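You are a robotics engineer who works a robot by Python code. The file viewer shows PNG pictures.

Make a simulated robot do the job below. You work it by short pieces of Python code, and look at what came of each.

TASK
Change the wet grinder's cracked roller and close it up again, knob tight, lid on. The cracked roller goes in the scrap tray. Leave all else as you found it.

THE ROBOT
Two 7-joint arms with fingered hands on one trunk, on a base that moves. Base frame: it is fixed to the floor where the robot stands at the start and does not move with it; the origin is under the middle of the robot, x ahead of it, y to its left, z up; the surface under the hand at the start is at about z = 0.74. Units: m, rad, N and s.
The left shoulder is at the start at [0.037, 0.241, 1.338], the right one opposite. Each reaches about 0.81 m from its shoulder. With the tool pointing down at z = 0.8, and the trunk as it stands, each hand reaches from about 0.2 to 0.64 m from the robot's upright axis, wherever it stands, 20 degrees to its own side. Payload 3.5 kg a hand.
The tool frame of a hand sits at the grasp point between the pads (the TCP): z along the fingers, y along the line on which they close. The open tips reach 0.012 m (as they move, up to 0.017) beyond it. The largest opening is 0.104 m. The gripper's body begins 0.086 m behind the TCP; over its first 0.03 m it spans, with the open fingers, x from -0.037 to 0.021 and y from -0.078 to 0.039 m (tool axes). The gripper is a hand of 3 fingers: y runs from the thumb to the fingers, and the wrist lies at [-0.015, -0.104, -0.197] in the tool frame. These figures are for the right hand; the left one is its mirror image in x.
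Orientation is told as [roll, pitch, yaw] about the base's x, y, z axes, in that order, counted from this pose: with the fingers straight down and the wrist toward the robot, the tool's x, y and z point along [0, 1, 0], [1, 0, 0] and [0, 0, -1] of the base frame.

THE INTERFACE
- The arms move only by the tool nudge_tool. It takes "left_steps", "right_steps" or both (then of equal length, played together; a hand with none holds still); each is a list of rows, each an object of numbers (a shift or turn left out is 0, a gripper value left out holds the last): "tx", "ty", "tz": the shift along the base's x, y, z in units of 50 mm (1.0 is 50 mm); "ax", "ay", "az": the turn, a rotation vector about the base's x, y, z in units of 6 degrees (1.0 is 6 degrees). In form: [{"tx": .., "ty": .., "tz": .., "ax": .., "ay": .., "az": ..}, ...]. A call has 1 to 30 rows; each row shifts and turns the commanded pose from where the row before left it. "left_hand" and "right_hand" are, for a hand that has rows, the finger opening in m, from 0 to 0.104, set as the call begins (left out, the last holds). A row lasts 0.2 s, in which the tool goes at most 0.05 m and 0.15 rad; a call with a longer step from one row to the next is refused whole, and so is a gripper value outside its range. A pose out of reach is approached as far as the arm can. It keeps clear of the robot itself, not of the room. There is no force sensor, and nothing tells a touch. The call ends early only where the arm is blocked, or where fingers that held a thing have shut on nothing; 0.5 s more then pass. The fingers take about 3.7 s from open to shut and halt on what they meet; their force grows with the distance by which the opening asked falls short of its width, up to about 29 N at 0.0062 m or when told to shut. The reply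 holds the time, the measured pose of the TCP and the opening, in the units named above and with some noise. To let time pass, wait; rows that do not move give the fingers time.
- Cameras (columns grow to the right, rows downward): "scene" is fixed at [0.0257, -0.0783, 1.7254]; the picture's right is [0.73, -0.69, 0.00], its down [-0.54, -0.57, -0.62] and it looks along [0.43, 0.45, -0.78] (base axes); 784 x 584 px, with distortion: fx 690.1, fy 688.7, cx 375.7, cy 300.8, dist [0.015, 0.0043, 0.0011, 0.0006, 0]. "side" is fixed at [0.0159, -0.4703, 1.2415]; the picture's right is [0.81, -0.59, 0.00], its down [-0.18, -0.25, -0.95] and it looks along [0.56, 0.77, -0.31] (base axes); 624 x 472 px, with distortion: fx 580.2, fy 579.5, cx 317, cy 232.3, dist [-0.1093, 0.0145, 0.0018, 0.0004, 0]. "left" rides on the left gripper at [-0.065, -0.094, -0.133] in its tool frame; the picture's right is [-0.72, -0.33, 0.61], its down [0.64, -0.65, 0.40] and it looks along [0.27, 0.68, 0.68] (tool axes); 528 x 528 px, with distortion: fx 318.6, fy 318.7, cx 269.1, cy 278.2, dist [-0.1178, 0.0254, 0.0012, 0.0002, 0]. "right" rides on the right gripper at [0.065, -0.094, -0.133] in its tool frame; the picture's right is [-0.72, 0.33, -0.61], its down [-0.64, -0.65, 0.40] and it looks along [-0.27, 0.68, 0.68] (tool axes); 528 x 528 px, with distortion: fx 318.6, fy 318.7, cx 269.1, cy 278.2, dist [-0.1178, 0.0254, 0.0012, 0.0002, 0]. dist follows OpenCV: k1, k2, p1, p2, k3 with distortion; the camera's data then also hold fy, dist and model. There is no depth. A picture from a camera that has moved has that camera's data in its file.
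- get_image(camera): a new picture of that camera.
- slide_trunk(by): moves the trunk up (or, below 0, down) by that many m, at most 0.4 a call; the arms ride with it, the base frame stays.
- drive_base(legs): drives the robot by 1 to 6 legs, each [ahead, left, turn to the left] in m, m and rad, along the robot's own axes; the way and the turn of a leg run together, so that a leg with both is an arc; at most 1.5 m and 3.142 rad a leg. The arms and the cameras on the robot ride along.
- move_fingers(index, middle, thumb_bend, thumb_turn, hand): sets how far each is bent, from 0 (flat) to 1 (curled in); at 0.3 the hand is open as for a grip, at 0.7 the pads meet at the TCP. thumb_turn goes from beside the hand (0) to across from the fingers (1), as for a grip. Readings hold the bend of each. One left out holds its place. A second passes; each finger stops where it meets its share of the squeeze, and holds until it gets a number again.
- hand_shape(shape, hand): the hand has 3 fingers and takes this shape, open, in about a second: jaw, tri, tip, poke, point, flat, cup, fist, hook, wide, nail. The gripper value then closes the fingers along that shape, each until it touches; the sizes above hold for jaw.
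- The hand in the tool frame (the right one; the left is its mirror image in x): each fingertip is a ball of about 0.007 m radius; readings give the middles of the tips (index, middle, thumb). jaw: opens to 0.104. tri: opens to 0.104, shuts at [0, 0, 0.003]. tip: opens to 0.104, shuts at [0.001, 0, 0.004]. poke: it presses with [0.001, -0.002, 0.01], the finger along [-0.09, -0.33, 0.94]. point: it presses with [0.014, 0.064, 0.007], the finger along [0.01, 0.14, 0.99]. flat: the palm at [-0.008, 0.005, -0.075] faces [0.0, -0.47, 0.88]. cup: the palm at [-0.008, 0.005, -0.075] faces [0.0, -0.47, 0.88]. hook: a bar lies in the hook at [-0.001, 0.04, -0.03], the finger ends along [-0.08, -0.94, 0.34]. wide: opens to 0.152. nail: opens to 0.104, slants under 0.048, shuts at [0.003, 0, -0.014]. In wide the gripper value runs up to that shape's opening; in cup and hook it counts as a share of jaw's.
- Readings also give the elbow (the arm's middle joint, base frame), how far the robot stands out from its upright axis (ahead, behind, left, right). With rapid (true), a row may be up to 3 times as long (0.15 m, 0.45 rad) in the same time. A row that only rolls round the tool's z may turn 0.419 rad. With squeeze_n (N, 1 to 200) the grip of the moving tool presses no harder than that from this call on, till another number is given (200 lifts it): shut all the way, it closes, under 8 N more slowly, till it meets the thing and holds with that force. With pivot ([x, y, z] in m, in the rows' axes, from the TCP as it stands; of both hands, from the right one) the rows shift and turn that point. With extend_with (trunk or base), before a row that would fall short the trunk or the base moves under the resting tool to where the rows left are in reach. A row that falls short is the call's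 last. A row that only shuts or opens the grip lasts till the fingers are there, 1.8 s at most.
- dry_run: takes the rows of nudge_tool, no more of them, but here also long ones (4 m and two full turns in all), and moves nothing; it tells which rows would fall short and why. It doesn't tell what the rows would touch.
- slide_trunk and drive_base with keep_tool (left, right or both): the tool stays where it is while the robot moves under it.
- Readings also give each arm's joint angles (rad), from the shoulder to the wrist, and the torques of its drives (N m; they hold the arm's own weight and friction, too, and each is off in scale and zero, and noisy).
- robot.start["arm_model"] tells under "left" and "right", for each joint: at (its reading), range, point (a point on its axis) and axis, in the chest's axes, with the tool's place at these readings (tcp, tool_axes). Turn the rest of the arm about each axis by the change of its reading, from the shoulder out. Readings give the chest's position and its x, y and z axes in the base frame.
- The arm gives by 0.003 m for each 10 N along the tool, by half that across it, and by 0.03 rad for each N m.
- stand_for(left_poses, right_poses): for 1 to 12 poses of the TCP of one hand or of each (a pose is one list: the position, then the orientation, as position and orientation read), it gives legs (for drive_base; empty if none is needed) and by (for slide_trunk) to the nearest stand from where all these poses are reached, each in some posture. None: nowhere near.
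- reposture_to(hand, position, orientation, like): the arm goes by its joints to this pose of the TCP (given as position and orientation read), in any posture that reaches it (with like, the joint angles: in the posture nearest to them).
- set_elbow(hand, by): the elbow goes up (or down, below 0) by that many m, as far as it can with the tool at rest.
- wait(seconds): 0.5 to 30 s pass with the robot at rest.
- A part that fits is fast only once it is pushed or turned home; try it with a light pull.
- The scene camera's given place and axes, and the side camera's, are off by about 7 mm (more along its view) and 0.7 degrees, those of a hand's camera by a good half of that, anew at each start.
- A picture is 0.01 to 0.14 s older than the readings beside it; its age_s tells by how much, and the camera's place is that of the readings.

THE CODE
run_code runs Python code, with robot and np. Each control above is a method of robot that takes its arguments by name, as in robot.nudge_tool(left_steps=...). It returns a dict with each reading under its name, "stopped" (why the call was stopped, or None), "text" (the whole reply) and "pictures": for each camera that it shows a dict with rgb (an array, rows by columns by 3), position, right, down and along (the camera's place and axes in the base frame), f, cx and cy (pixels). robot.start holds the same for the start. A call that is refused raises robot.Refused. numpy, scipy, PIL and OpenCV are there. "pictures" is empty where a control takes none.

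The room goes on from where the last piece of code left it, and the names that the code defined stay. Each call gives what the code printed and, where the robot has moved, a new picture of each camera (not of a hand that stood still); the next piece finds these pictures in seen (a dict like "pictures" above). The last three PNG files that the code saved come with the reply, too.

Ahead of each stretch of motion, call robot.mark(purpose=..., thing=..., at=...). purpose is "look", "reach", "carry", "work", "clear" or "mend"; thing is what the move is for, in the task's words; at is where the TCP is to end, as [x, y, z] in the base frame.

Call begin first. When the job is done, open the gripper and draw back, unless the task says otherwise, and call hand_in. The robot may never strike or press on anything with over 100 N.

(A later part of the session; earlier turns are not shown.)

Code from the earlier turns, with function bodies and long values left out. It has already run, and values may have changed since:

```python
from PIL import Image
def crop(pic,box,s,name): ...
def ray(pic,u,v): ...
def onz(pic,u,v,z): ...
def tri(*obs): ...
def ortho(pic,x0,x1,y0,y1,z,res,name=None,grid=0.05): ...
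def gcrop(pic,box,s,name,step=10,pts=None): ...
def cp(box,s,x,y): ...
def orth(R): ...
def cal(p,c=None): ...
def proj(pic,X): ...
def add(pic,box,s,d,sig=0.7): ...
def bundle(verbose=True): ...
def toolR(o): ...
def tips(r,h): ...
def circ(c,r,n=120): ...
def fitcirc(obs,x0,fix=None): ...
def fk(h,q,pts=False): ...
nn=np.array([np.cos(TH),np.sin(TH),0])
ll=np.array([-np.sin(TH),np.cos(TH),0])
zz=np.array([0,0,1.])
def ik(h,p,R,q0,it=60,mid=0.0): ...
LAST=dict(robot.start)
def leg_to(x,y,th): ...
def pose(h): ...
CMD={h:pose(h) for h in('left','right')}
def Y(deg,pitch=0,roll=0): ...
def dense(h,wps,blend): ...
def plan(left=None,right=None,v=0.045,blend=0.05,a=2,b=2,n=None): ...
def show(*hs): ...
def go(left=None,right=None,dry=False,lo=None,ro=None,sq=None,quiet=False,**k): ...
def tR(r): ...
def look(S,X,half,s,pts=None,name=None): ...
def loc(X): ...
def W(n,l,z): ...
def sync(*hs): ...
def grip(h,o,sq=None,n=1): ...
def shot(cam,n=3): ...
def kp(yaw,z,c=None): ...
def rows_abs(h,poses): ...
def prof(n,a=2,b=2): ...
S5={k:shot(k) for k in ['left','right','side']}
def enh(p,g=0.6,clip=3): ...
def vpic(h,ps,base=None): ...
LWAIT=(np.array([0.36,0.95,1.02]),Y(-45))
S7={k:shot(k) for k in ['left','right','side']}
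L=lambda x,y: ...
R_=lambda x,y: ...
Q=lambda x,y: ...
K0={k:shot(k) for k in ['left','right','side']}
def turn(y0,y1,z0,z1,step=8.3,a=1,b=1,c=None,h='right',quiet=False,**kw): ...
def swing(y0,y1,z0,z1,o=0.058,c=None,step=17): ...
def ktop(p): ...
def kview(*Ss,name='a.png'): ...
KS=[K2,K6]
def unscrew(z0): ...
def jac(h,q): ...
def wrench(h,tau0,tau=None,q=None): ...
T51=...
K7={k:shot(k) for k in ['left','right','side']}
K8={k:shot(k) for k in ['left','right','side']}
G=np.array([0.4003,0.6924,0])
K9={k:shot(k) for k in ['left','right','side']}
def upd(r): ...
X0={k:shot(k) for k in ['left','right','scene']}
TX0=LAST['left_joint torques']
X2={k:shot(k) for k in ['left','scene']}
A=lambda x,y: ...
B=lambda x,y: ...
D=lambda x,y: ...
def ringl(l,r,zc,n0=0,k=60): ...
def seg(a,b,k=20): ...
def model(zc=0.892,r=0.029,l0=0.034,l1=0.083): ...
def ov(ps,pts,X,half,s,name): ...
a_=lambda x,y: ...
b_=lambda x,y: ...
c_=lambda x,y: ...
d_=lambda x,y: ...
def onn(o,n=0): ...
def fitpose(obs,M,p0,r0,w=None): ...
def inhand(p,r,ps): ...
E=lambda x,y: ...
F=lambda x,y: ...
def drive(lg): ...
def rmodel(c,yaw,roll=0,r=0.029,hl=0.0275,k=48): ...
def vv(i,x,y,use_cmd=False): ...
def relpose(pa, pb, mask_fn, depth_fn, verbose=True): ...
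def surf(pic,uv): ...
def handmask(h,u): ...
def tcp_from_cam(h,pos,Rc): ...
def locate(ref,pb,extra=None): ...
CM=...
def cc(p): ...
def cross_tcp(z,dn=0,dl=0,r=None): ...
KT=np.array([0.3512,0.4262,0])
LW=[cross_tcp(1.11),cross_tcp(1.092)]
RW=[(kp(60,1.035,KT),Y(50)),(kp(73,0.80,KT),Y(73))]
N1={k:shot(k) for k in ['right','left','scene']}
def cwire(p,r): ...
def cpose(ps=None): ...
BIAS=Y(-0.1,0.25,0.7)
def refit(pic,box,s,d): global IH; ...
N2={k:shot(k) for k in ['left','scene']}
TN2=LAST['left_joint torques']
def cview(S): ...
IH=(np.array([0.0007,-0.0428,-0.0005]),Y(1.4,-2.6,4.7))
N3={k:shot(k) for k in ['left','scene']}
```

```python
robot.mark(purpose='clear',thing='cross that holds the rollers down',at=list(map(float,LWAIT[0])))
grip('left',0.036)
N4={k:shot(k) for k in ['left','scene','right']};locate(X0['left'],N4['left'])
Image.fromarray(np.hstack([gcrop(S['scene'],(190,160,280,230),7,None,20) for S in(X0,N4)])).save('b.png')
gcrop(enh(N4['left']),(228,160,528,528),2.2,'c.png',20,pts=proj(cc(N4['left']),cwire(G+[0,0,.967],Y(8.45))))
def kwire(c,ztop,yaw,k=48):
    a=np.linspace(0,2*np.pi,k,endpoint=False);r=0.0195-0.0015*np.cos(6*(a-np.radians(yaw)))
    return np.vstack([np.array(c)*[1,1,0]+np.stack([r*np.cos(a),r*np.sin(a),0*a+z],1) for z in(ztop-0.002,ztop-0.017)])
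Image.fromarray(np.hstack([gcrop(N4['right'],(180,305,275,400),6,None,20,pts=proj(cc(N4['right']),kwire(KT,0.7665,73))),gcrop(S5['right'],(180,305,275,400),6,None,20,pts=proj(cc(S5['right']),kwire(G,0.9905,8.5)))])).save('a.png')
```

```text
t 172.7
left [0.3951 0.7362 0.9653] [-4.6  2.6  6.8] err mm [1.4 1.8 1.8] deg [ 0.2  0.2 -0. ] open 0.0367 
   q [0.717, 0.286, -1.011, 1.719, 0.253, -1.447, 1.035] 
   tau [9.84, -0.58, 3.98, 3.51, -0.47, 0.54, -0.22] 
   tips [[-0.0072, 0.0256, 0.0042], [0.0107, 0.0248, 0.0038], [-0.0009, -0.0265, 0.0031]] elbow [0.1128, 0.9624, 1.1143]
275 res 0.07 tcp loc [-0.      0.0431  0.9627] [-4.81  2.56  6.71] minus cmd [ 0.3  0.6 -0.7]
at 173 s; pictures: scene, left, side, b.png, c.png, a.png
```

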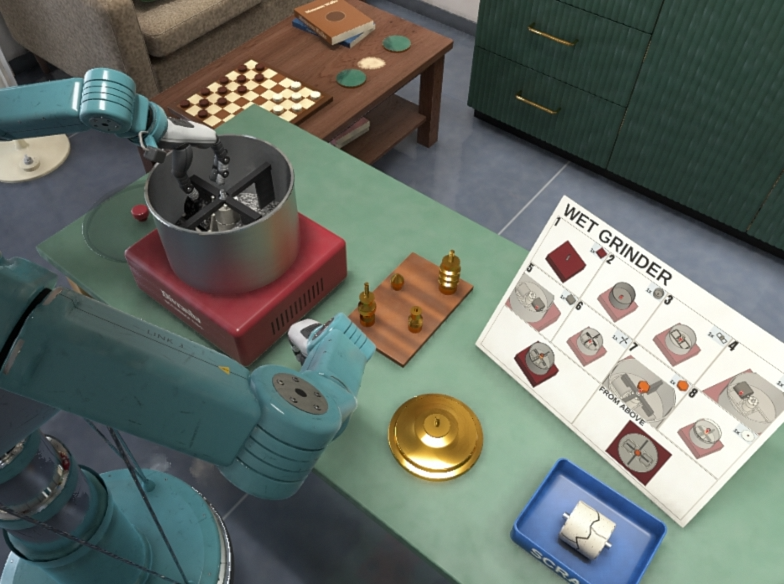

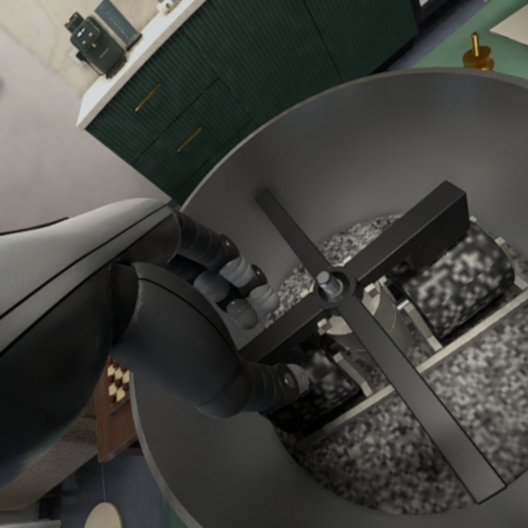

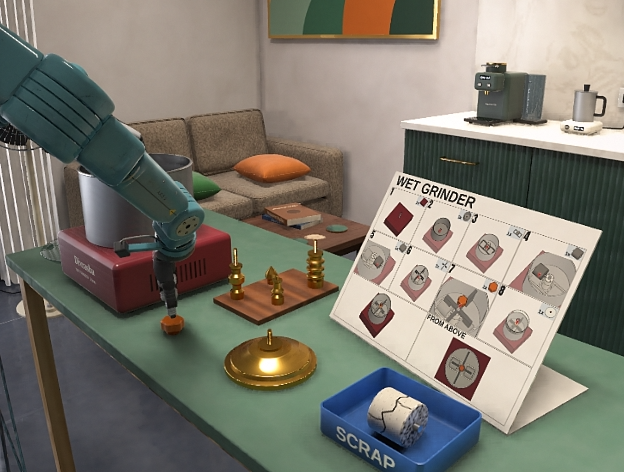

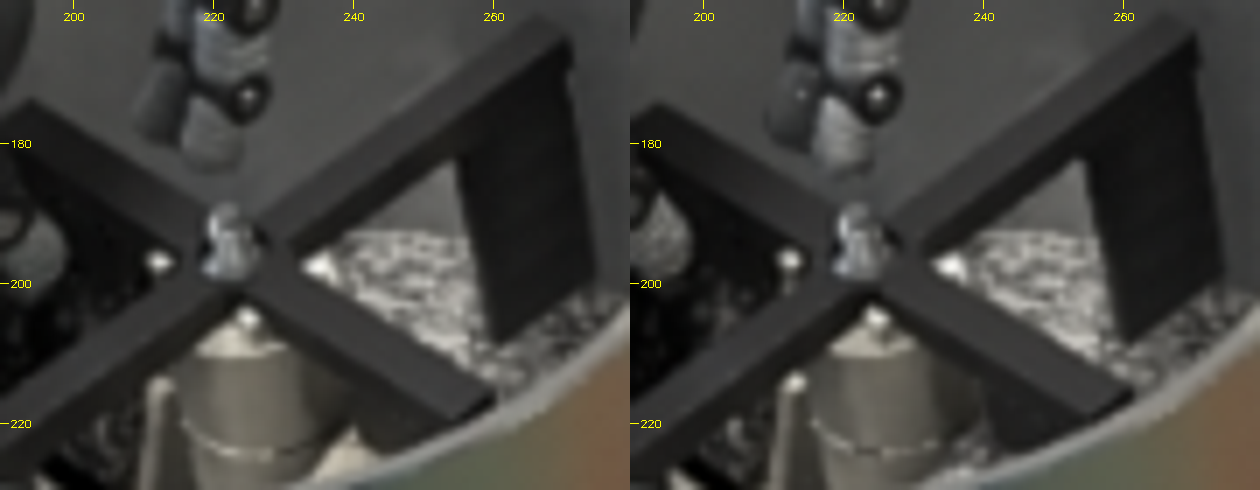

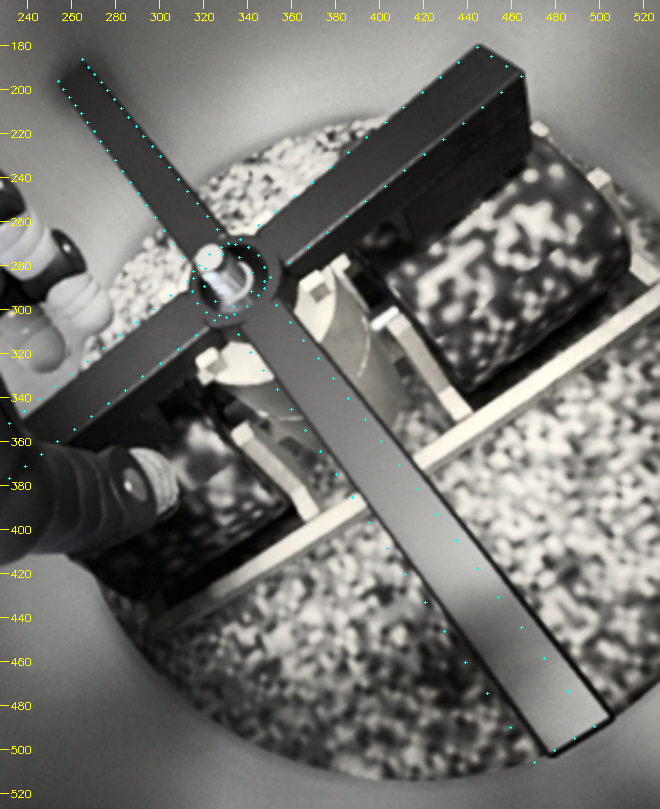

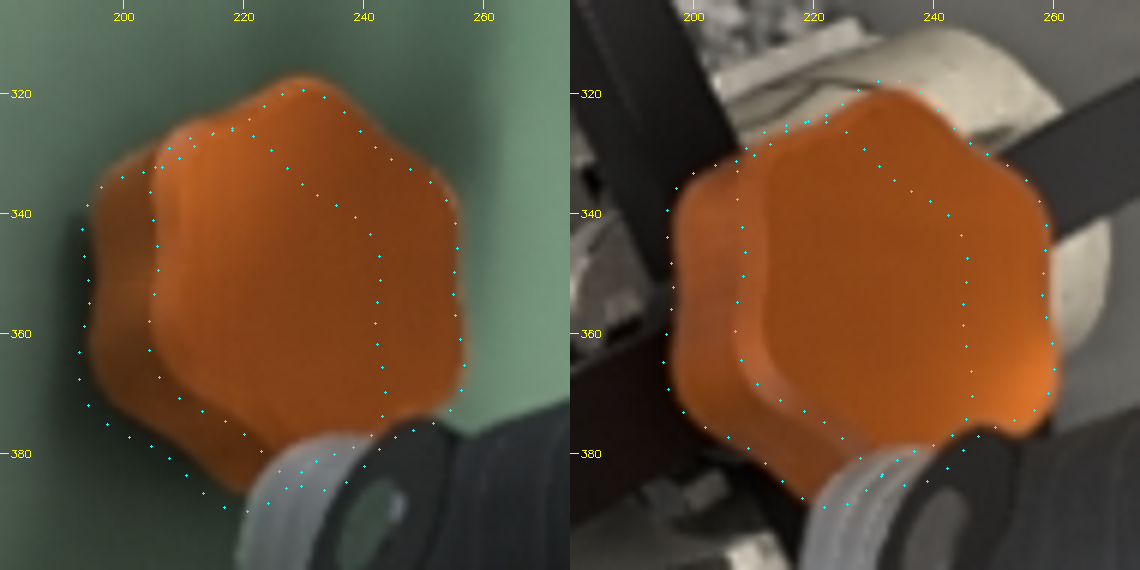

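```python
c=cc(N4['right']);u=proj(c,KT+[0,0,0.765]);KT=onz(c,u[0]-0.1,u[1]-2.6,0.765)*[1,1,0];print(KT)
robot.mark(purpose='reach',thing='knob',at=list(map(float,kp(73,0.762,KT))))
go(left=[(W(0,0.043,1.04),None),(W(0,0.16,1.04),Y(-20)),LWAIT],right=[(kp(73,0.79,KT),None),(kp(73,0.762,KT),Y(73))],blend=0.03,v=0.04,lo=0.056)
N5={k:shot(k) for k in ['right']}
Image.fromarray(np.hstack([gcrop(S['right'],(215,285,320,390),5,None,20) for S in(N5,S7,K8)])).save('a.png')
```

```text
[0.3508 0.4278 0.    ]
t 175.4 chest [-0.0566, 0.6318, 1.3385]
left [0.3605 0.9513 1.0203] [  0.1  -0.2 -44.9] err mm [0.5 1.3 0.3] deg [-0.  -0.2  0.1] open 0.0545 
   q [0.731, 0.956, -0.757, 1.738, 1.363, -1.065, -0.421] 
   tau [9.27, 5.09, 5.62, 1.92, 0.12, 0.56, -0.18] 
   tips [[-0.0061, 0.0356, 0.0036], [0.011, 0.0349, 0.0029], [-0.0005, -0.0355, 0.003]] elbow [0.0313, 1.1277, 1.204]
right [0.3502 0.4292 0.7629] [-0.3 -0.1 73.1] err mm [1.2 0.3 0.9] deg [ 0.  -0.3  0.1] open 0.0558 
   q [0.607, 0.798, -1.312, 1.203, 1.899, -0.489, -1.325] 
   tau [9.36, 8.0, 5.65, 2.37, 0.32, 0.06, 0.1] 
   tips [[0.006, 0.034, 0.0038], [-0.011, 0.0346, 0.0036], [0.0, -0.0354, 0.0033]] elbow [0.1518, 0.2189, 1.1477]
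at 175 s; pictures: scene, right, left, side, a.png
```

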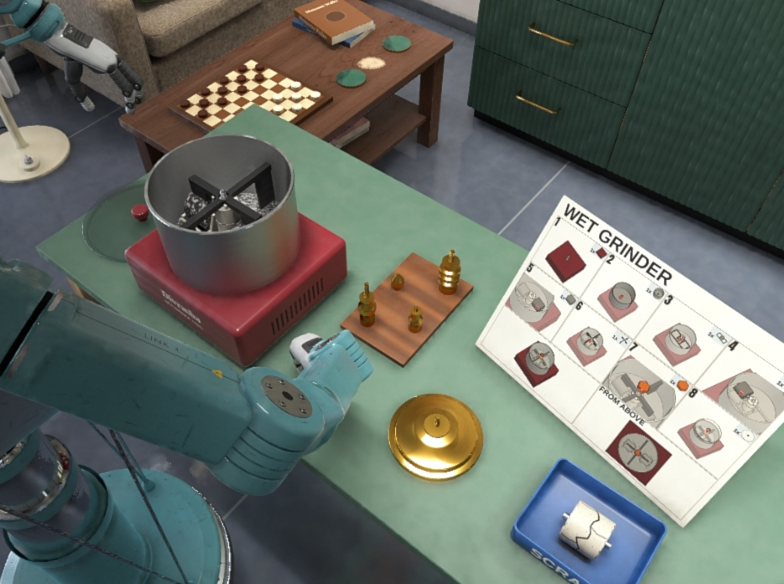

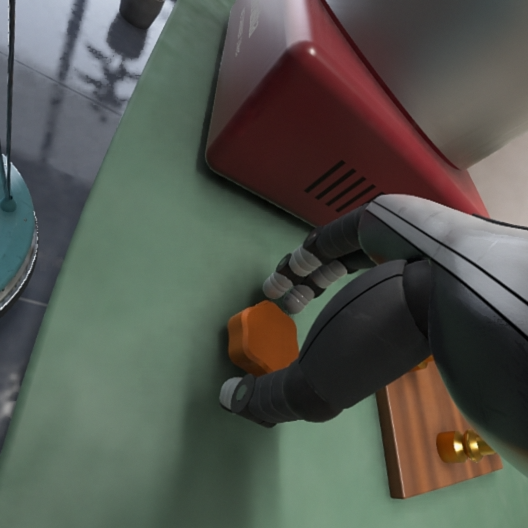

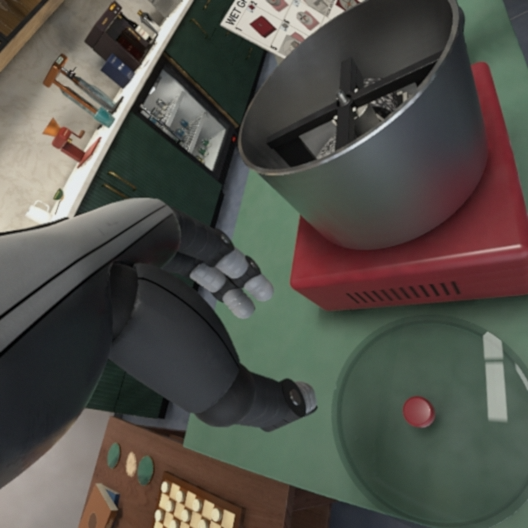

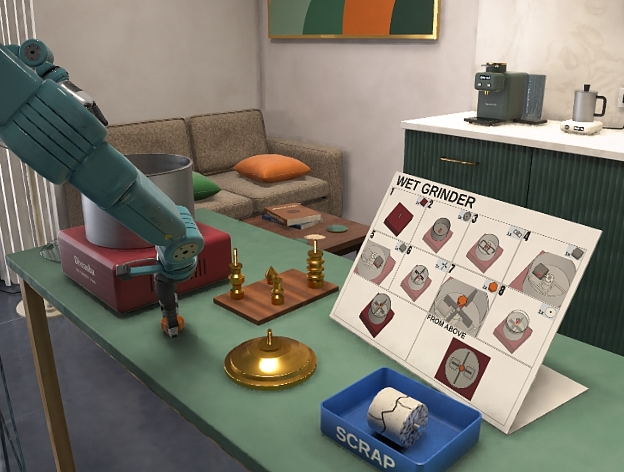

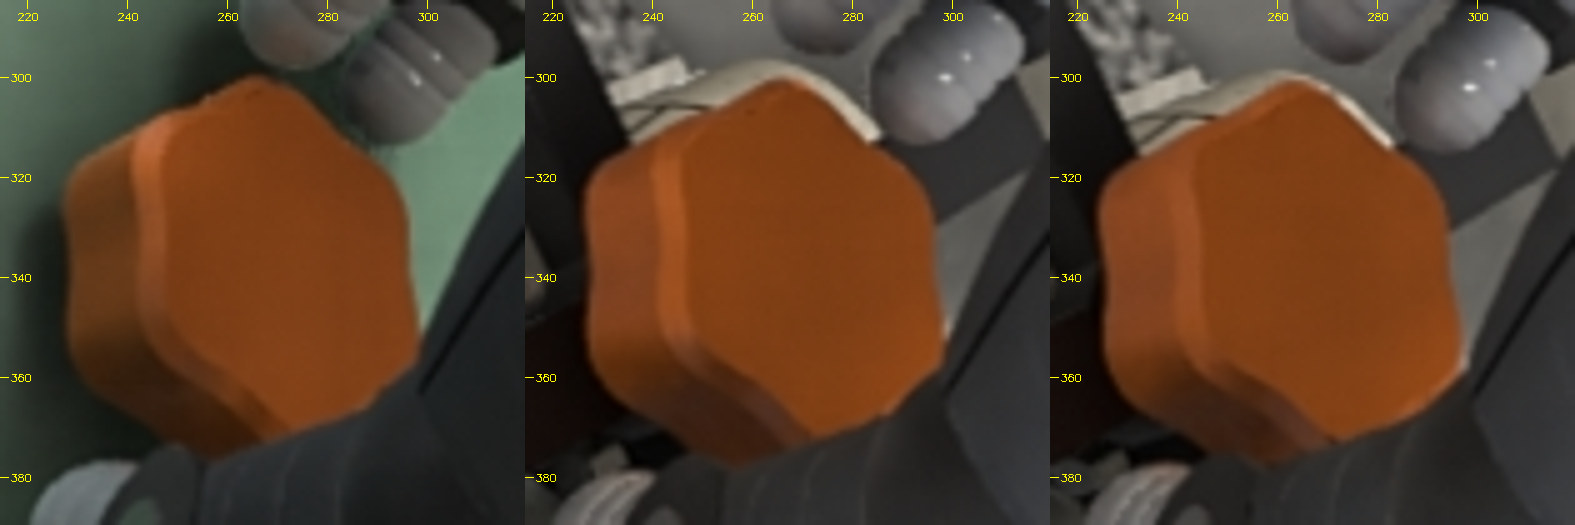

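```python
grip('right',0.0,200)
assert 0.024<LAST['right_opening']<0.034
robot.mark(purpose='carry',thing='knob',at=list(map(float,kp(128.5,0.99))))
sync('right')
go(right=[(kp(100,1.045,KT),Y(100)),(kp(128.5,1.045),Y(128.5)),(kp(128.5,1.008),Y(128.5))],blend=0.07,a=3,b=3)
N6={k:shot(k) for k in ['right','left','side']};TN6=LAST['right_joint torques']
locate(K9['right'],N6['right']);locate(K7['right'],N6['right']);locate(KS[-1]['right'],N6['right']);locate(K7['right'],KS[-2]['right'])
kview(KS[-2],N6)
```

```text
t 177.4
right [0.3503 0.4289 0.7629] [-0.3 -0.1 72.9] err mm [1.3 0.  0.9] deg [ 0.  -0.3 -0.1] open 0.0294 
   q [0.607, 0.799, -1.312, 1.203, 1.899, -0.489, -1.323] 
   tau [8.98, 6.58, 5.59, 2.51, 0.4, 0.08, 0.08] 
   tips [[0.0071, 0.0205, 0.0028], [-0.0109, 0.0226, 0.0041], [0.0003, -0.0255, 0.0032]] elbow [0.1518, 0.2189, 1.1477]
sync right [0.3492 0.4289 0.7616] [ 0.2 -0.  -0.4]
t 181.2 chest [-0.0579, 0.6331, 1.3379]
right [0.3979 0.6904 1.009 ] [ -0.4  -0.2 128.5] err mm [-0.5 -1.1  1. ] deg [ 0.4 -0.2  0. ] open 0.0272 
   q [1.265, 0.166, -1.353, 0.955, 1.843, -1.361, -1.431] 
   tau [15.46, -0.89, 6.63, 2.56, 0.65, 0.1, 0.12] 
   tips [[0.0071, 0.0196, 0.004], [-0.0108, 0.0206, 0.0032], [0.0003, -0.0255, 0.0032]] elbow [0.2834, 0.4152, 1.2376]
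321 res 0.08 tcp loc [-0.0003 -0.0015  1.0088] [  0.14  -0.21 128.3 ] minus cmd [ 1.7 -1.   0.8]
387 res 0.07 tcp loc [-0.0023 -0.0025  1.0095] [ -0.41  -0.43 128.27] minus cmd [-0.3 -1.9  1.5]
354 res 0.07 tcp loc [-0.0015 -0.0027  1.0084] [ -0.21  -0.32 128.1 ] minus cmd [ 0.5 -2.1  0.4]
480 res 0.05 tcp loc [-0.0024 -0.0007  0.9913] [  0.2   -0.24 128.17] minus cmd [-0.5 -0.1 -2.5]
at 181 s; pictures: scene, right, side, a.png
```

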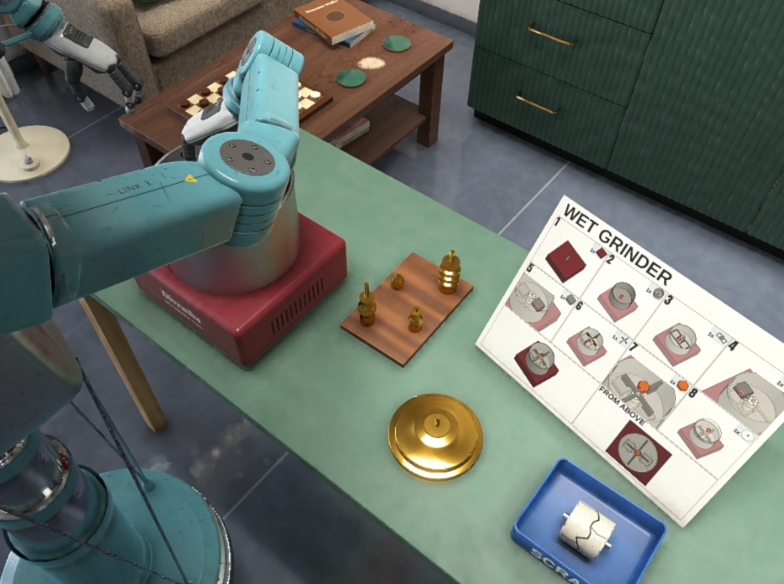

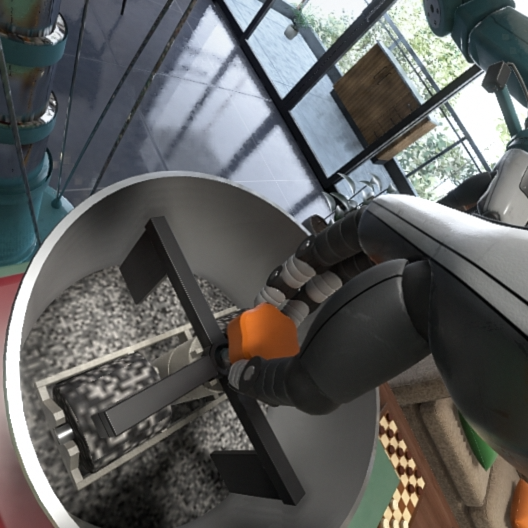

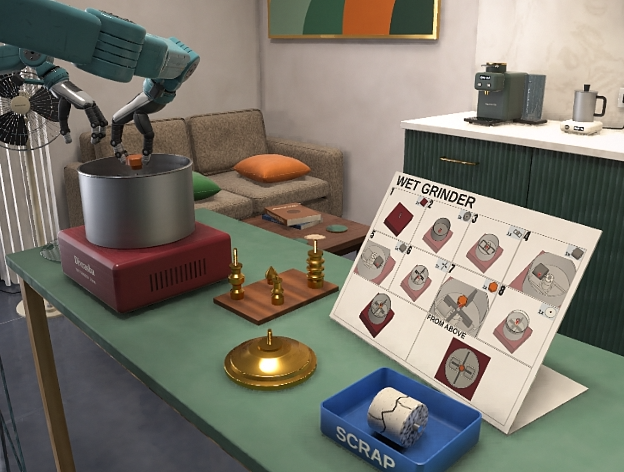

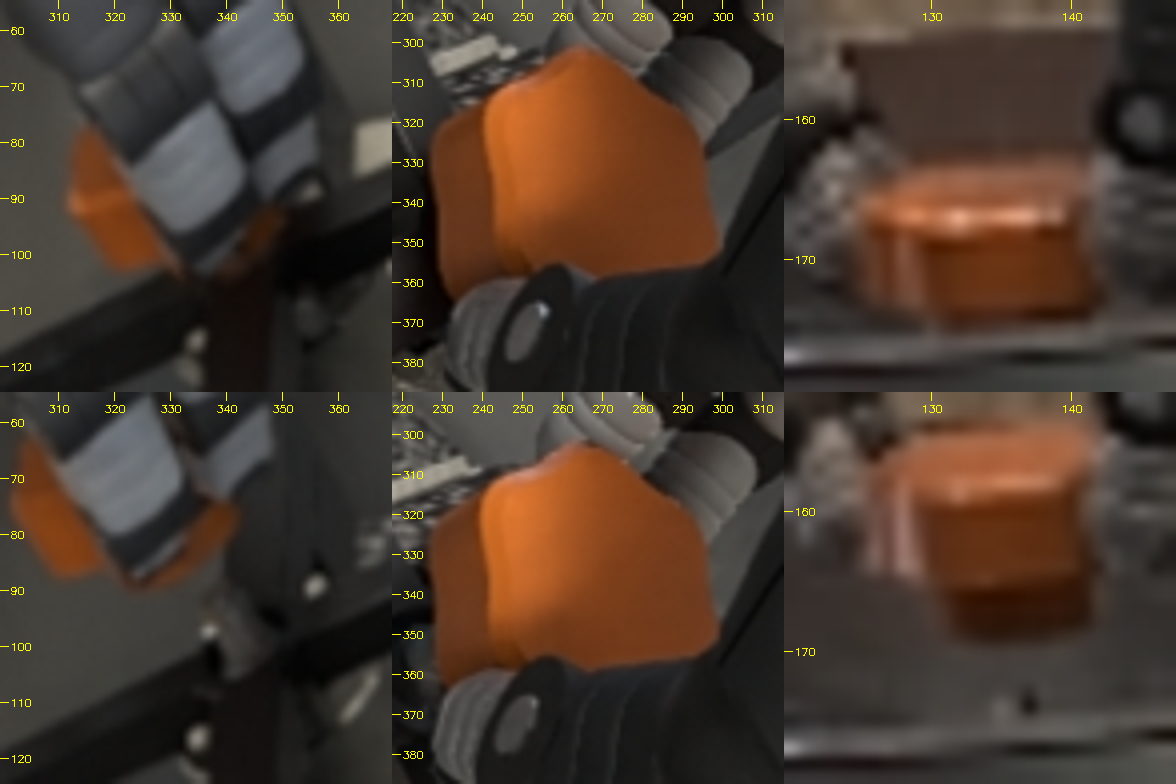

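```python
G2=G+0.0017*ll
go(right=[(kp(128.5,1.003,G2),None),(kp(128.5,0.989,G2),None)],v=0.005,a=1,b=2,blend=0.002);print(wrench('right',TN6))
N7={k:shot(k) for k in ['right','left','side']};locate(K7['right'],N7['right']);print(ktop(N7['side']))
print(robot.dry_run(right_steps=rows_abs('right',[(kp(y,0.988,G2),Y(y)) for y in np.arange(118.5,-60,-10)]))['text'])
kview(KS[-2],N7)
```

```text
t 182.5 chest [-0.0581, 0.633, 1.3379]
right [0.3963 0.6931 0.991 ] [ -0.3  -0.2 128.2] err mm [-1.9 -0.1  2. ] deg [ 0.4 -0.1 -0.3] open 0.0272 
   q [1.237, 0.143, -1.356, 0.908, 1.827, -1.346, -1.468] 
   tau [14.59, -1.92, 6.42, 1.77, 0.42, 0.38, -0.05] 
   tips [[0.0071, 0.0196, 0.004], [-0.0108, 0.0206, 0.0032], [0.0014, -0.0244, 0.0026]] elbow [0.2795, 0.4211, 1.2311]
[ 1.41  1.65 -2.83 -0.02  0.1   0.16]
410 res 0.06 tcp loc [-0.0023  0.0003  0.9922] [ -0.16  -0.3  128.26] minus cmd [-0.3 -0.8  3.2]
162.10335195530726
every row is in reach
right fingertips at the last pose, as now bent (base frame): [[0.42, 0.684, 0.984], [0.406, 0.672, 0.985], [0.387, 0.715, 0.985]]
at 183 s; pictures: scene, right, side, a.png
```

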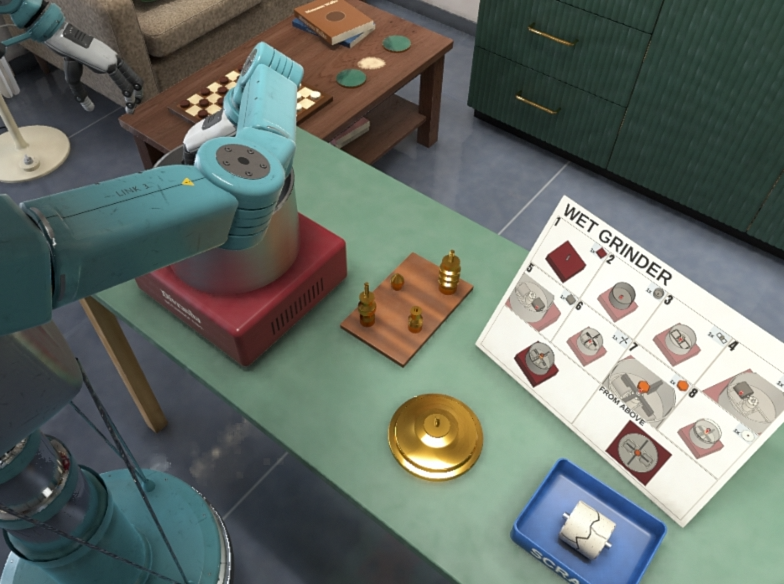

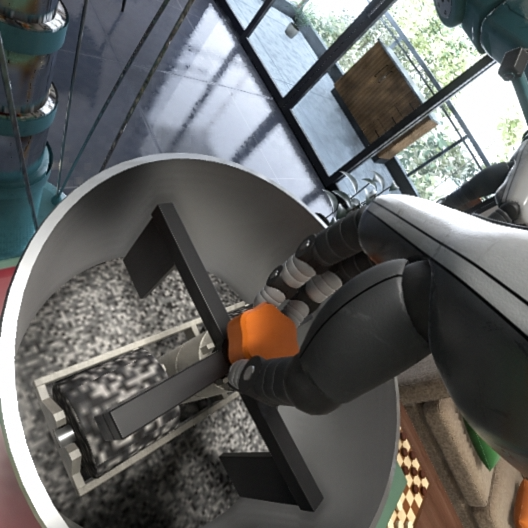

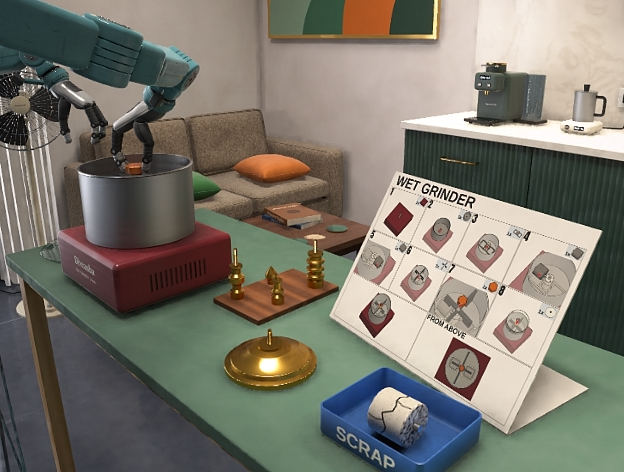

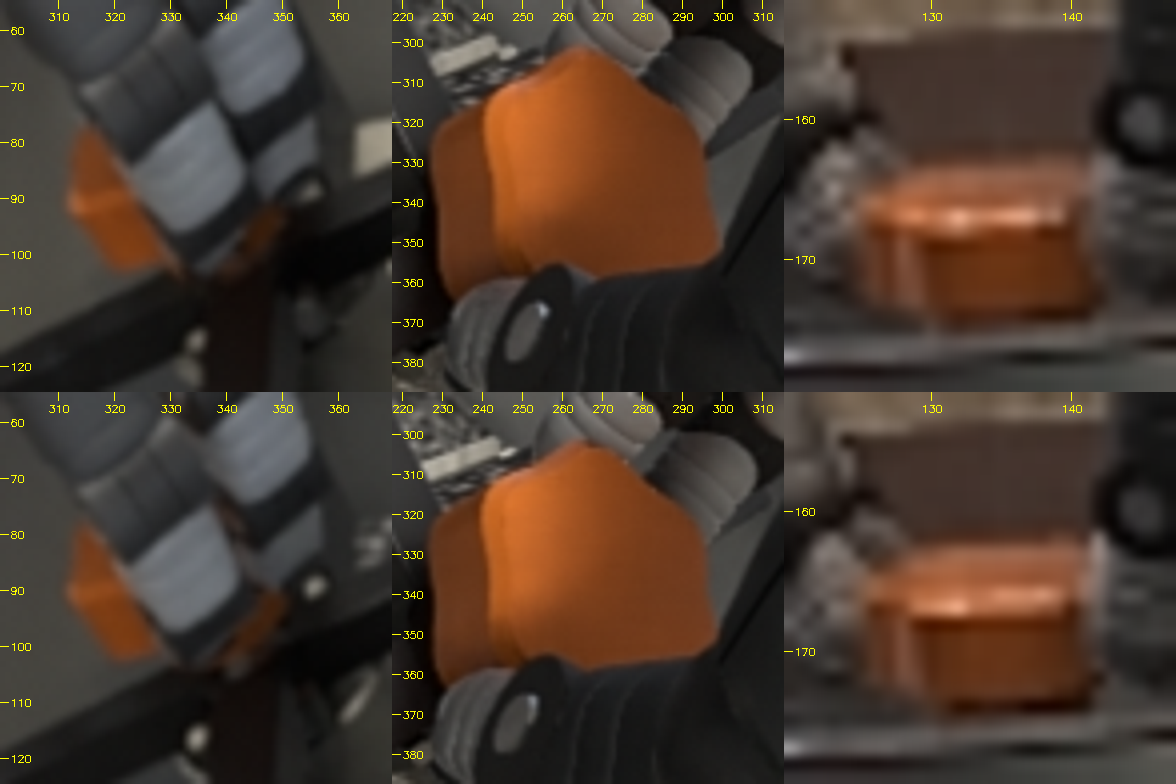

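```python
G2=G+0.001*ll
robot.mark(purpose='work',thing='knob',at=list(map(float,kp(-51.5,0.988,G2))))
r=turn(128.5,-51.5,0.989,0.9882,a=2,c=G2);print(wrench('right',T51))
TS=[{k:shot(k) for k in ['right','left','side']}];locate(K8['right'],TS[-1]['right']);locate(K8['right'],K0['right']);print(ktop(TS[-1]['side']))
kview(K0,TS[-1])
```

```text
t 187.7 24 rows
right [0.4025 0.6932 0.9905] [ -0.2  -0.5 -51.7] err mm [ 0.5 -1.   2.3] deg [-0.5 -0.1 -0.2] open 0.0264 
   q [1.114, -0.127, -1.382, 1.152, 0.482, -1.986, 2.152] 
   tau [11.93, -5.74, 4.57, 2.68, 0.35, -0.22, 0.04] 
   tips [[0.0071, 0.0196, 0.004], [-0.01, 0.0209, 0.0033], [0.0014, -0.0244, 0.0026]] elbow [0.2457, 0.4984, 1.1999]
[-5.8   2.61 -2.07 -0.24 -0.47  0.  ]
361 res 0.15 tcp loc [0.002  0.001  0.9906] [ -0.02  -0.42 -52.14] minus cmd [ 0.  -0.6  2.4]
393 res 0.11 tcp loc [0.0022 0.0012 0.9852] [  0.01  -0.02 -52.11] minus cmd [ 0.3  1.  -0.8]
163.57142857142858
at 188 s; pictures: scene, right, side, a.png
```

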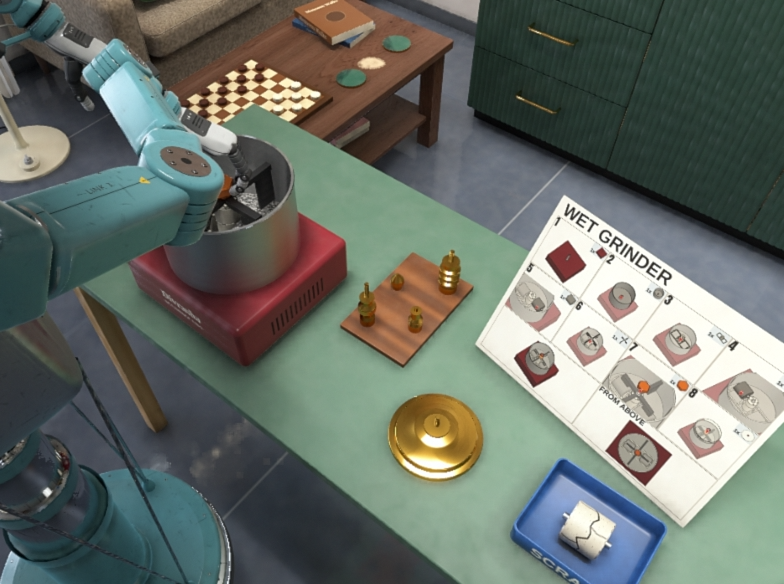

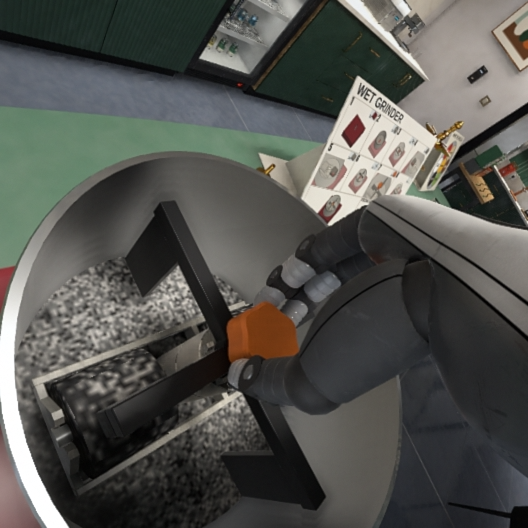

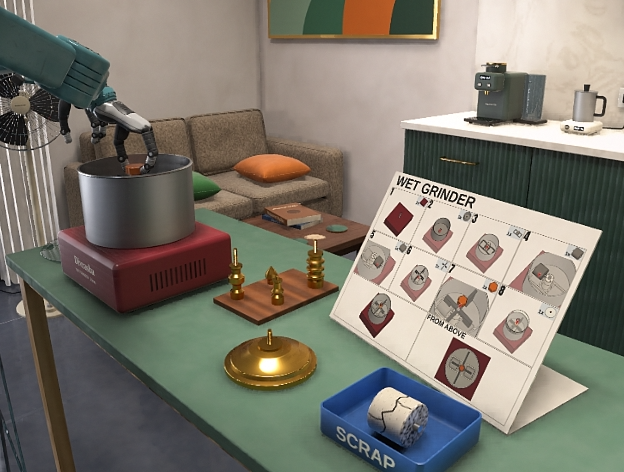

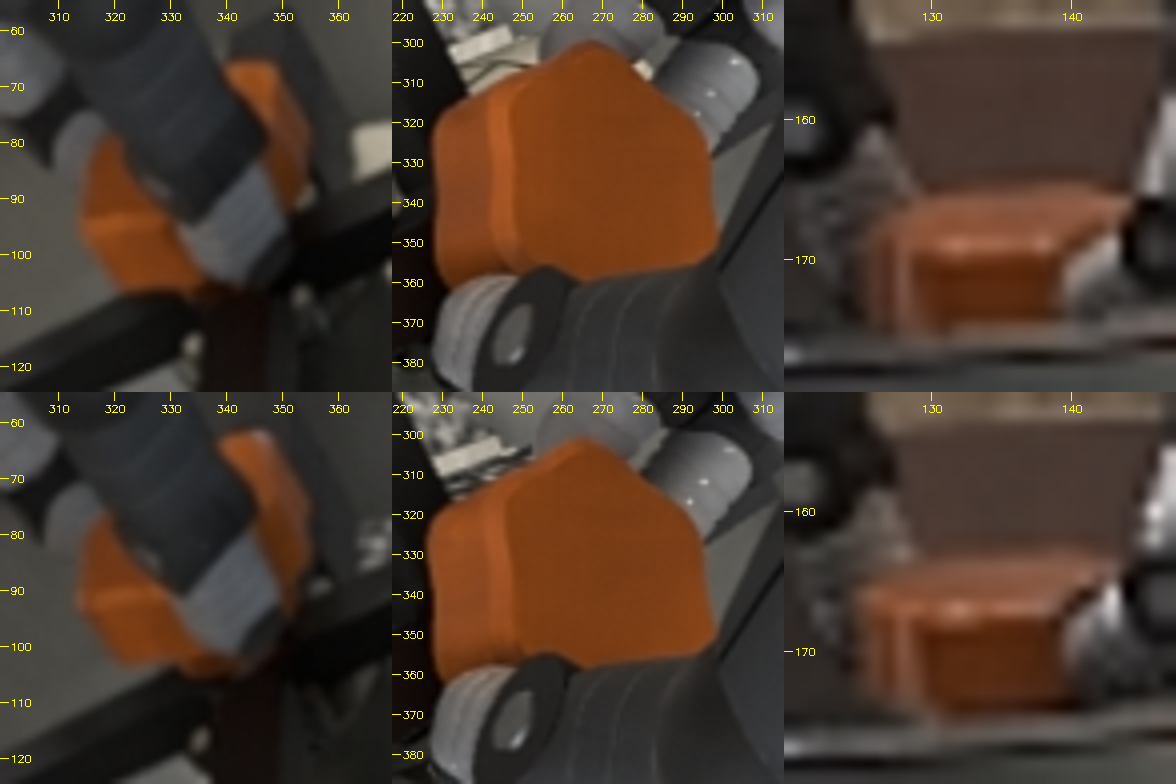

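```python
def orange_c(p,box):
    a=p['rgb'][box[1]:box[3],box[0]:box[2]].astype(float);w=np.clip(((a[...,0]-a[...,2])/(a.sum(-1)+10)-0.2)/0.15,0,1)
    yy,xx=np.mgrid[box[1]:box[3],box[0]:box[2]];return np.array([(w*xx).sum(),(w*yy).sum()])/w.sum()
OPEN=[]
def screw(z0,y1=-51.5,step=8.3):
    robot.mark(purpose='work',thing='knob',at=list(map(float,kp(y1,z0-0.001,G2))))
    t=LAST['right_joint torques'];y0=CMD['right'][1].as_euler('xyz',degrees=True)[2]
    r=upd(robot.nudge_tool(right_steps=[{'tx':0.}],right_hand=0.056));print('wrench before opening',wrench('right',LAST['right_joint torques'],t))
    OPEN.append({k:shot(k) for k in['side','right','left']});OPEN[-1]['tau']=LAST['right_joint torques']
    swing(y0,128.5,CMD['right'][0][2],z0,c=G2);OPEN[-1]['tau128']=LAST['right_joint torques']
    upd(robot.nudge_tool(right_steps=[{'tx':0.}],right_hand=0.0))
    r=turn(128.5,y1,z0,z0-0.0011,a=2,c=G2,step=step)
    TS.append({k:shot(k) for k in ['right','left','side']});print('ktop',[round(ktop(S['side']),2) for S in OPEN],[round(ktop(S['side']),2) for S in TS])
    if y1<-30: locate(K8['right'],TS[-1]['right'])
    return r
for z in(0.9899,0.9893):
    if screw(z).get('stopped'): break
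kview(TS[0],TS[-1])
```

```text
wrench before opening [-3.49  1.75 -3.27 -0.2  -0.1  -0.18]
t 192.4 13 rows
right [0.3988 0.6913 0.9928] [ -0.4  -0.3 128.6] err mm [ 0.5 -1.2  2.9] deg [ 0.5 -0.1  0.1] open 0.0567 
   q [1.307, 0.148, -1.513, 0.897, 1.981, -1.283, -1.504] 
   tau [15.2, -1.81, 6.85, 1.43, 0.78, -0.07, 0.06] 
   tips [[0.0061, 0.0346, 0.0041], [-0.0105, 0.035, 0.0034], [-0.0006, -0.0353, 0.0032]] elbow [0.2853, 0.4176, 1.2464]
t 199.3 24 rows
right [0.4028 0.6932 0.9913] [ -0.1   0.1 -51.5] err mm [ 0.8 -1.   2.5] deg [0.  0.2 0. ] open 0.0273 
   q [1.237, -0.112, -1.562, 1.157, 0.724, -1.908, 2.265] 
   tau [13.59, -2.79, 6.0, 1.4, -0.03, -0.83, 0.04] 
   tips [[0.006, 0.0212, 0.0039], [-0.0108, 0.0226, 0.0034], [-0.0007, -0.0235, 0.0037]] elbow [0.262, 0.4965, 1.2263]
ktop [np.float64(163.7)] [np.float64(163.57), np.float64(163.63)]
388 res 0.17 tcp loc [0.0021 0.0022 0.9913] [ -0.04   0.   -51.63] minus cmd [0.1 0.6 2.5]
wrench before opening [-1.98 -1.65  0.13 -0.04  0.08 -0.15]
t 203.9 13 rows
right [0.3994 0.6929 0.9915] [ -0.2  -0.1 128.7] err mm [1.1 0.4 2.2] deg [ 0.2 -0.1  0.2] open 0.0568 
   q [1.337, 0.145, -1.581, 0.894, 2.046, -1.257, -1.513] 
   tau [16.43, -0.41, 6.18, 1.47, 0.59, 0.05, 0.1] 
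   tips [[0.0055, 0.0358, 0.0045], [-0.0111, 0.0348, 0.0034], [0.0, -0.0356, 0.003]] elbow [0.2833, 0.4244, 1.2546]
t 210.8 24 rows
right [0.402  0.6935 0.9912] [ -0.5  -0.1 -51.6] err mm [-0.  -0.7  3. ] deg [-0.4  0.3 -0.1] open 0.0258 
   q [1.241, -0.115, -1.573, 1.15, 0.733, -1.904, 2.271] 
   tau [13.62, -5.14, 7.21, 2.51, -0.2, -0.05, 0.15] 
   tips [[0.0063, 0.0197, 0.004], [-0.0104, 0.0212, 0.0034], [0.0008, -0.025, 0.0032]] elbow [0.2596, 0.4966, 1.2303]
ktop [np.float64(163.7), np.float64(163.57)] [np.float64(163.57), np.float64(163.63), np.float64(164.0)]
401 res 0.13 tcp loc [0.0019 0.0012 0.9909] [ -0.25  -0.15 -51.74] minus cmd [-0.1 -0.4  2.7]
at 211 s; pictures: scene, side, a.png
```

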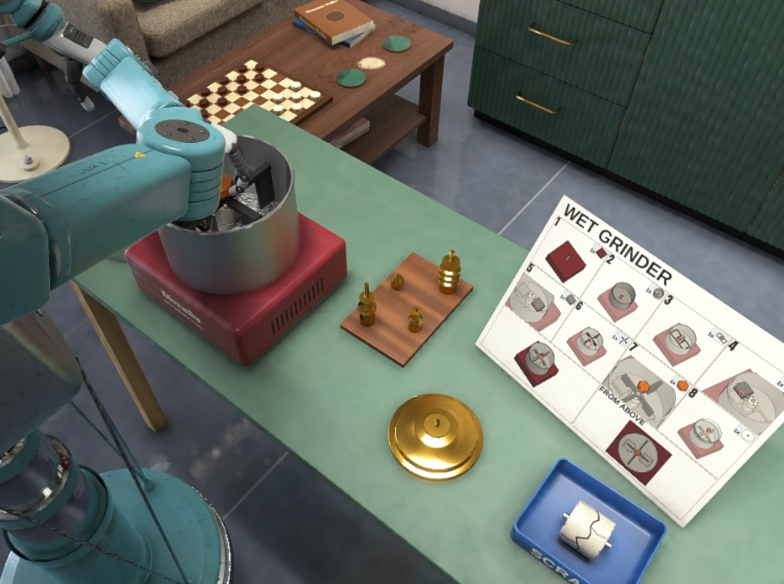

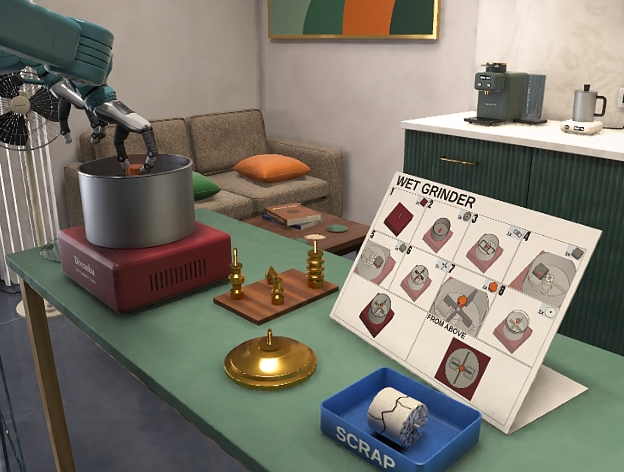

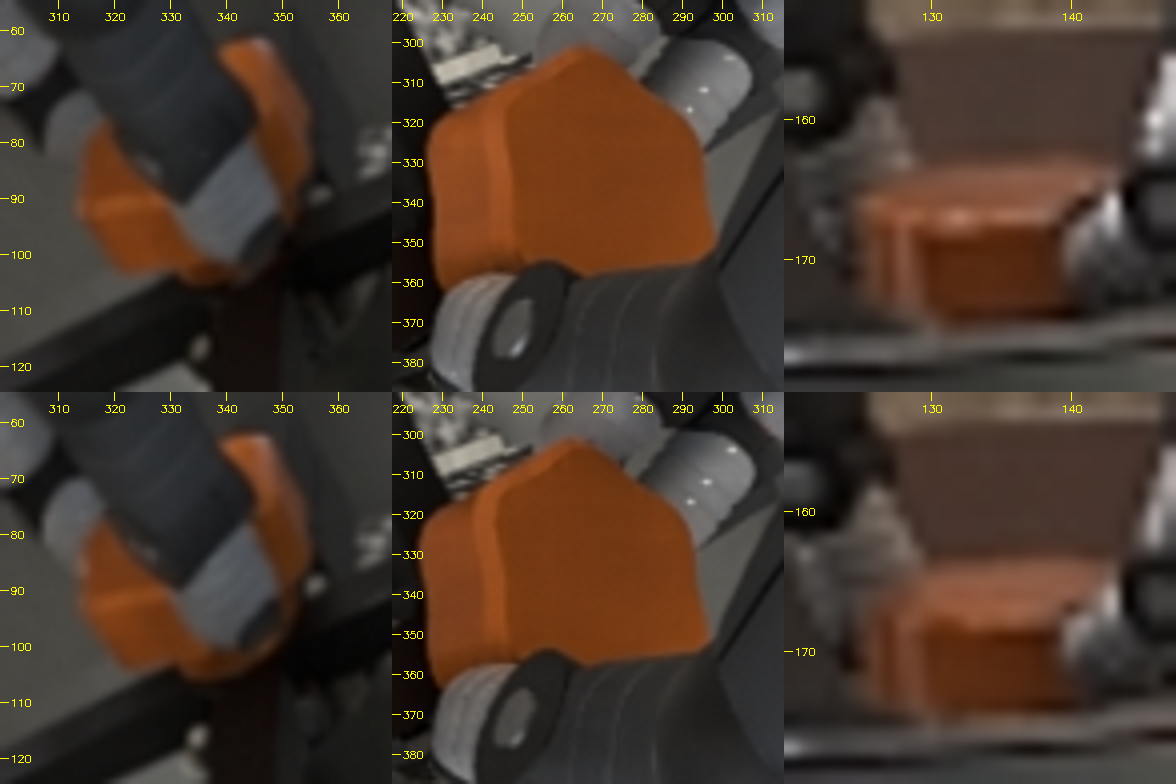

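```python
def screw(z0,y1=-51.5,step=8.3,ys=128.5):
    robot.mark(purpose='work',thing='knob',at=list(map(float,kp(y1,z0-0.001,G2))))
    t=LAST['right_joint torques'];y0=CMD['right'][1].as_euler('xyz',degrees=True)[2]
    r=upd(robot.nudge_tool(right_steps=[{'tx':0.}],right_hand=0.056));print('wrench before opening',wrench('right',LAST['right_joint torques'],t))
    sync('right')
    OPEN.append({k:shot(k) for k in['side','right','left']});OPEN[-1]['tau']=LAST['right_joint torques']
    swing(y0,ys,CMD['right'][0][2],z0,c=G2);OPEN[-1]['tau128']=LAST['right_joint torques']
    upd(robot.nudge_tool(right_steps=[{'tx':0.}],right_hand=0.0))
    r=turn(ys,y1,z0,z0-0.0009*(ys-y1)/180,a=2,c=G2,step=step)
    TS.append({k:shot(k) for k in ['right','left','side']});print('ktop',[round(float(ktop(S['side'])),2) for S in OPEN],[round(float(ktop(S['side'])),2) for S in TS])
    if y1<-30: locate(K8['right'],TS[-1]['right'])
    return r
for z in(0.9890,0.9884,0.9878):
    if screw(z).get('stopped'): break
kview(K0,TS[-1])
```

```text
wrench before opening [-2.23  3.06  1.75 -0.1   0.01 -0.21]
sync right [0.4031 0.6943 0.9911] [1.  0.1 2.9]
t 215.3 13 rows
right [0.398  0.6939 0.9878] [ -0.3  -0.1 128.6] err mm [-0.3  1.4 -1.2] deg [ 0.3 -0.2  0.1] open 0.0563 
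   q [1.335, 0.145, -1.592, 0.892, 2.054, -1.244, -1.518] 
   tau [16.26, -1.1, 6.61, 0.6, 0.72, -0.1, 0.03] 
   tips [[0.0071, 0.0355, 0.004], [-0.0112, 0.0347, 0.0034], [-0.0003, -0.036, 0.0024]] elbow [0.2854, 0.4219, 1.2539]
t 222.7 24 rows
right [0.4021 0.6929 0.9885] [ -0.2  -0.2 -51.5] err mm [ 0.1 -1.3  0.4] deg [-0.3  0.   0. ] open 0.0283 
   q [1.246, -0.113, -1.59, 1.155, 0.745, -1.894, 2.285] 
   tau [14.96, -5.66, 7.34, 3.05, -0.41, -0.14, 0.1] 
   tips [[0.0047, 0.0198, 0.0045], [-0.0113, 0.0211, 0.004], [0.0011, -0.0246, 0.0024]] elbow [0.2595, 0.4936, 1.2304]
ktop [163.7, 163.57, 163.92] [163.57, 163.63, 164.0, 164.01]
382 res 0.14 tcp loc [0.0019 0.001  0.9881] [  0.01  -0.25 -52.26] minus cmd [-0.1 -0.5 -0. ]
wrench before opening [-2.64  2.96  4.27 -0.06 -0.07 -0.04]
sync right [0.4017 0.6946 0.9894] [-0.4  0.4  1.3]
t 227.3 13 rows
right [0.3981 0.6916 0.9884] [ -0.5  -0.3 128.3] err mm [-0.2 -0.9  0. ] deg [ 0.5 -0.2 -0.2] open 0.0556 
   q [1.34, 0.154, -1.604, 0.906, 2.068, -1.234, -1.517] 
   tau [16.46, -1.35, 6.24, 1.39, 0.56, 0.05, 0.09] 
   tips [[0.0059, 0.0356, 0.0045], [-0.0116, 0.0358, 0.0042], [-0.0001, -0.0358, 0.0032]] elbow [0.2863, 0.4218, 1.2551]
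t 234.3 24 rows
right [0.4037 0.6951 0.988 ] [ -0.4  -0.2 -51.9] err mm [1.7 0.9 0.5] deg [-0.4  0.2 -0.4] open 0.0276 
   q [1.276, -0.119, -1.628, 1.143, 0.799, -1.874, 2.302] 
   tau [13.78, -2.43, 6.69, 1.94, 0.02, -0.85, -0.05] 
   tips [[0.0048, 0.0209, 0.0038], [-0.011, 0.021, 0.0043], [0.0011, -0.0253, 0.0019]] elbow [0.2624, 0.5005, 1.2343]
ktop [163.7, 163.57, 163.92, 163.92] [163.57, 163.63, 164.0, 164.01, 164.21]
378 res 0.14 tcp loc [0.0027 0.0016 0.9879] [ -0.27  -0.31 -52.59] minus cmd [0.7 0.  0.4]
wrench before opening [-3.2  -1.52  2.04  0.04  0.07 -0.03]
sync right [0.4027 0.6942 0.9878] [ 0.7 -0.   0.3]
t 239.2 13 rows
right [0.3977 0.692  0.989 ] [ -0.3  -0.3 128.3] err mm [-0.6 -0.5  1.2] deg [ 0.5 -0.1 -0.2] open 0.0557 
   q [1.337, 0.145, -1.6, 0.887, 2.065, -1.239, -1.525] 
   tau [15.5, -1.12, 6.9, 0.76, 0.75, -0.09, 0.03] 
   tips [[0.0061, 0.0351, 0.0039], [-0.0112, 0.0349, 0.0034], [-0.0002, -0.0359, 0.0028]] elbow [0.2883, 0.4234, 1.2543]
t 246.1 24 rows
right [0.4023 0.6925 0.9875] [ -0.4  -0.2 -51.9] err mm [ 0.3 -1.7  0.6] deg [-0.4  0.2 -0.4] open 0.0269 
   q [1.265, -0.119, -1.613, 1.147, 0.78, -1.885, 2.295] 
   tau [13.69, -4.82, 7.12, 2.34, 0.14, -0.85, 0.02] 
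   tips [[0.0056, 0.0202, 0.0044], [-0.0108, 0.0211, 0.0037], [0.0002, -0.0252, 0.0028]] elbow [0.2649, 0.4986, 1.2334]
ktop [163.7, 163.57, 163.92, 163.92, 164.26] [163.57, 163.63, 164.0, 164.01, 164.21, 165.04]
372 res 0.11 tcp loc [0.0022 0.0013 0.9877] [ -0.41  -0.25 -51.9 ] minus cmd [ 0.2 -0.2  0.8]
at 246 s; pictures: scene, right, side, a.png
```

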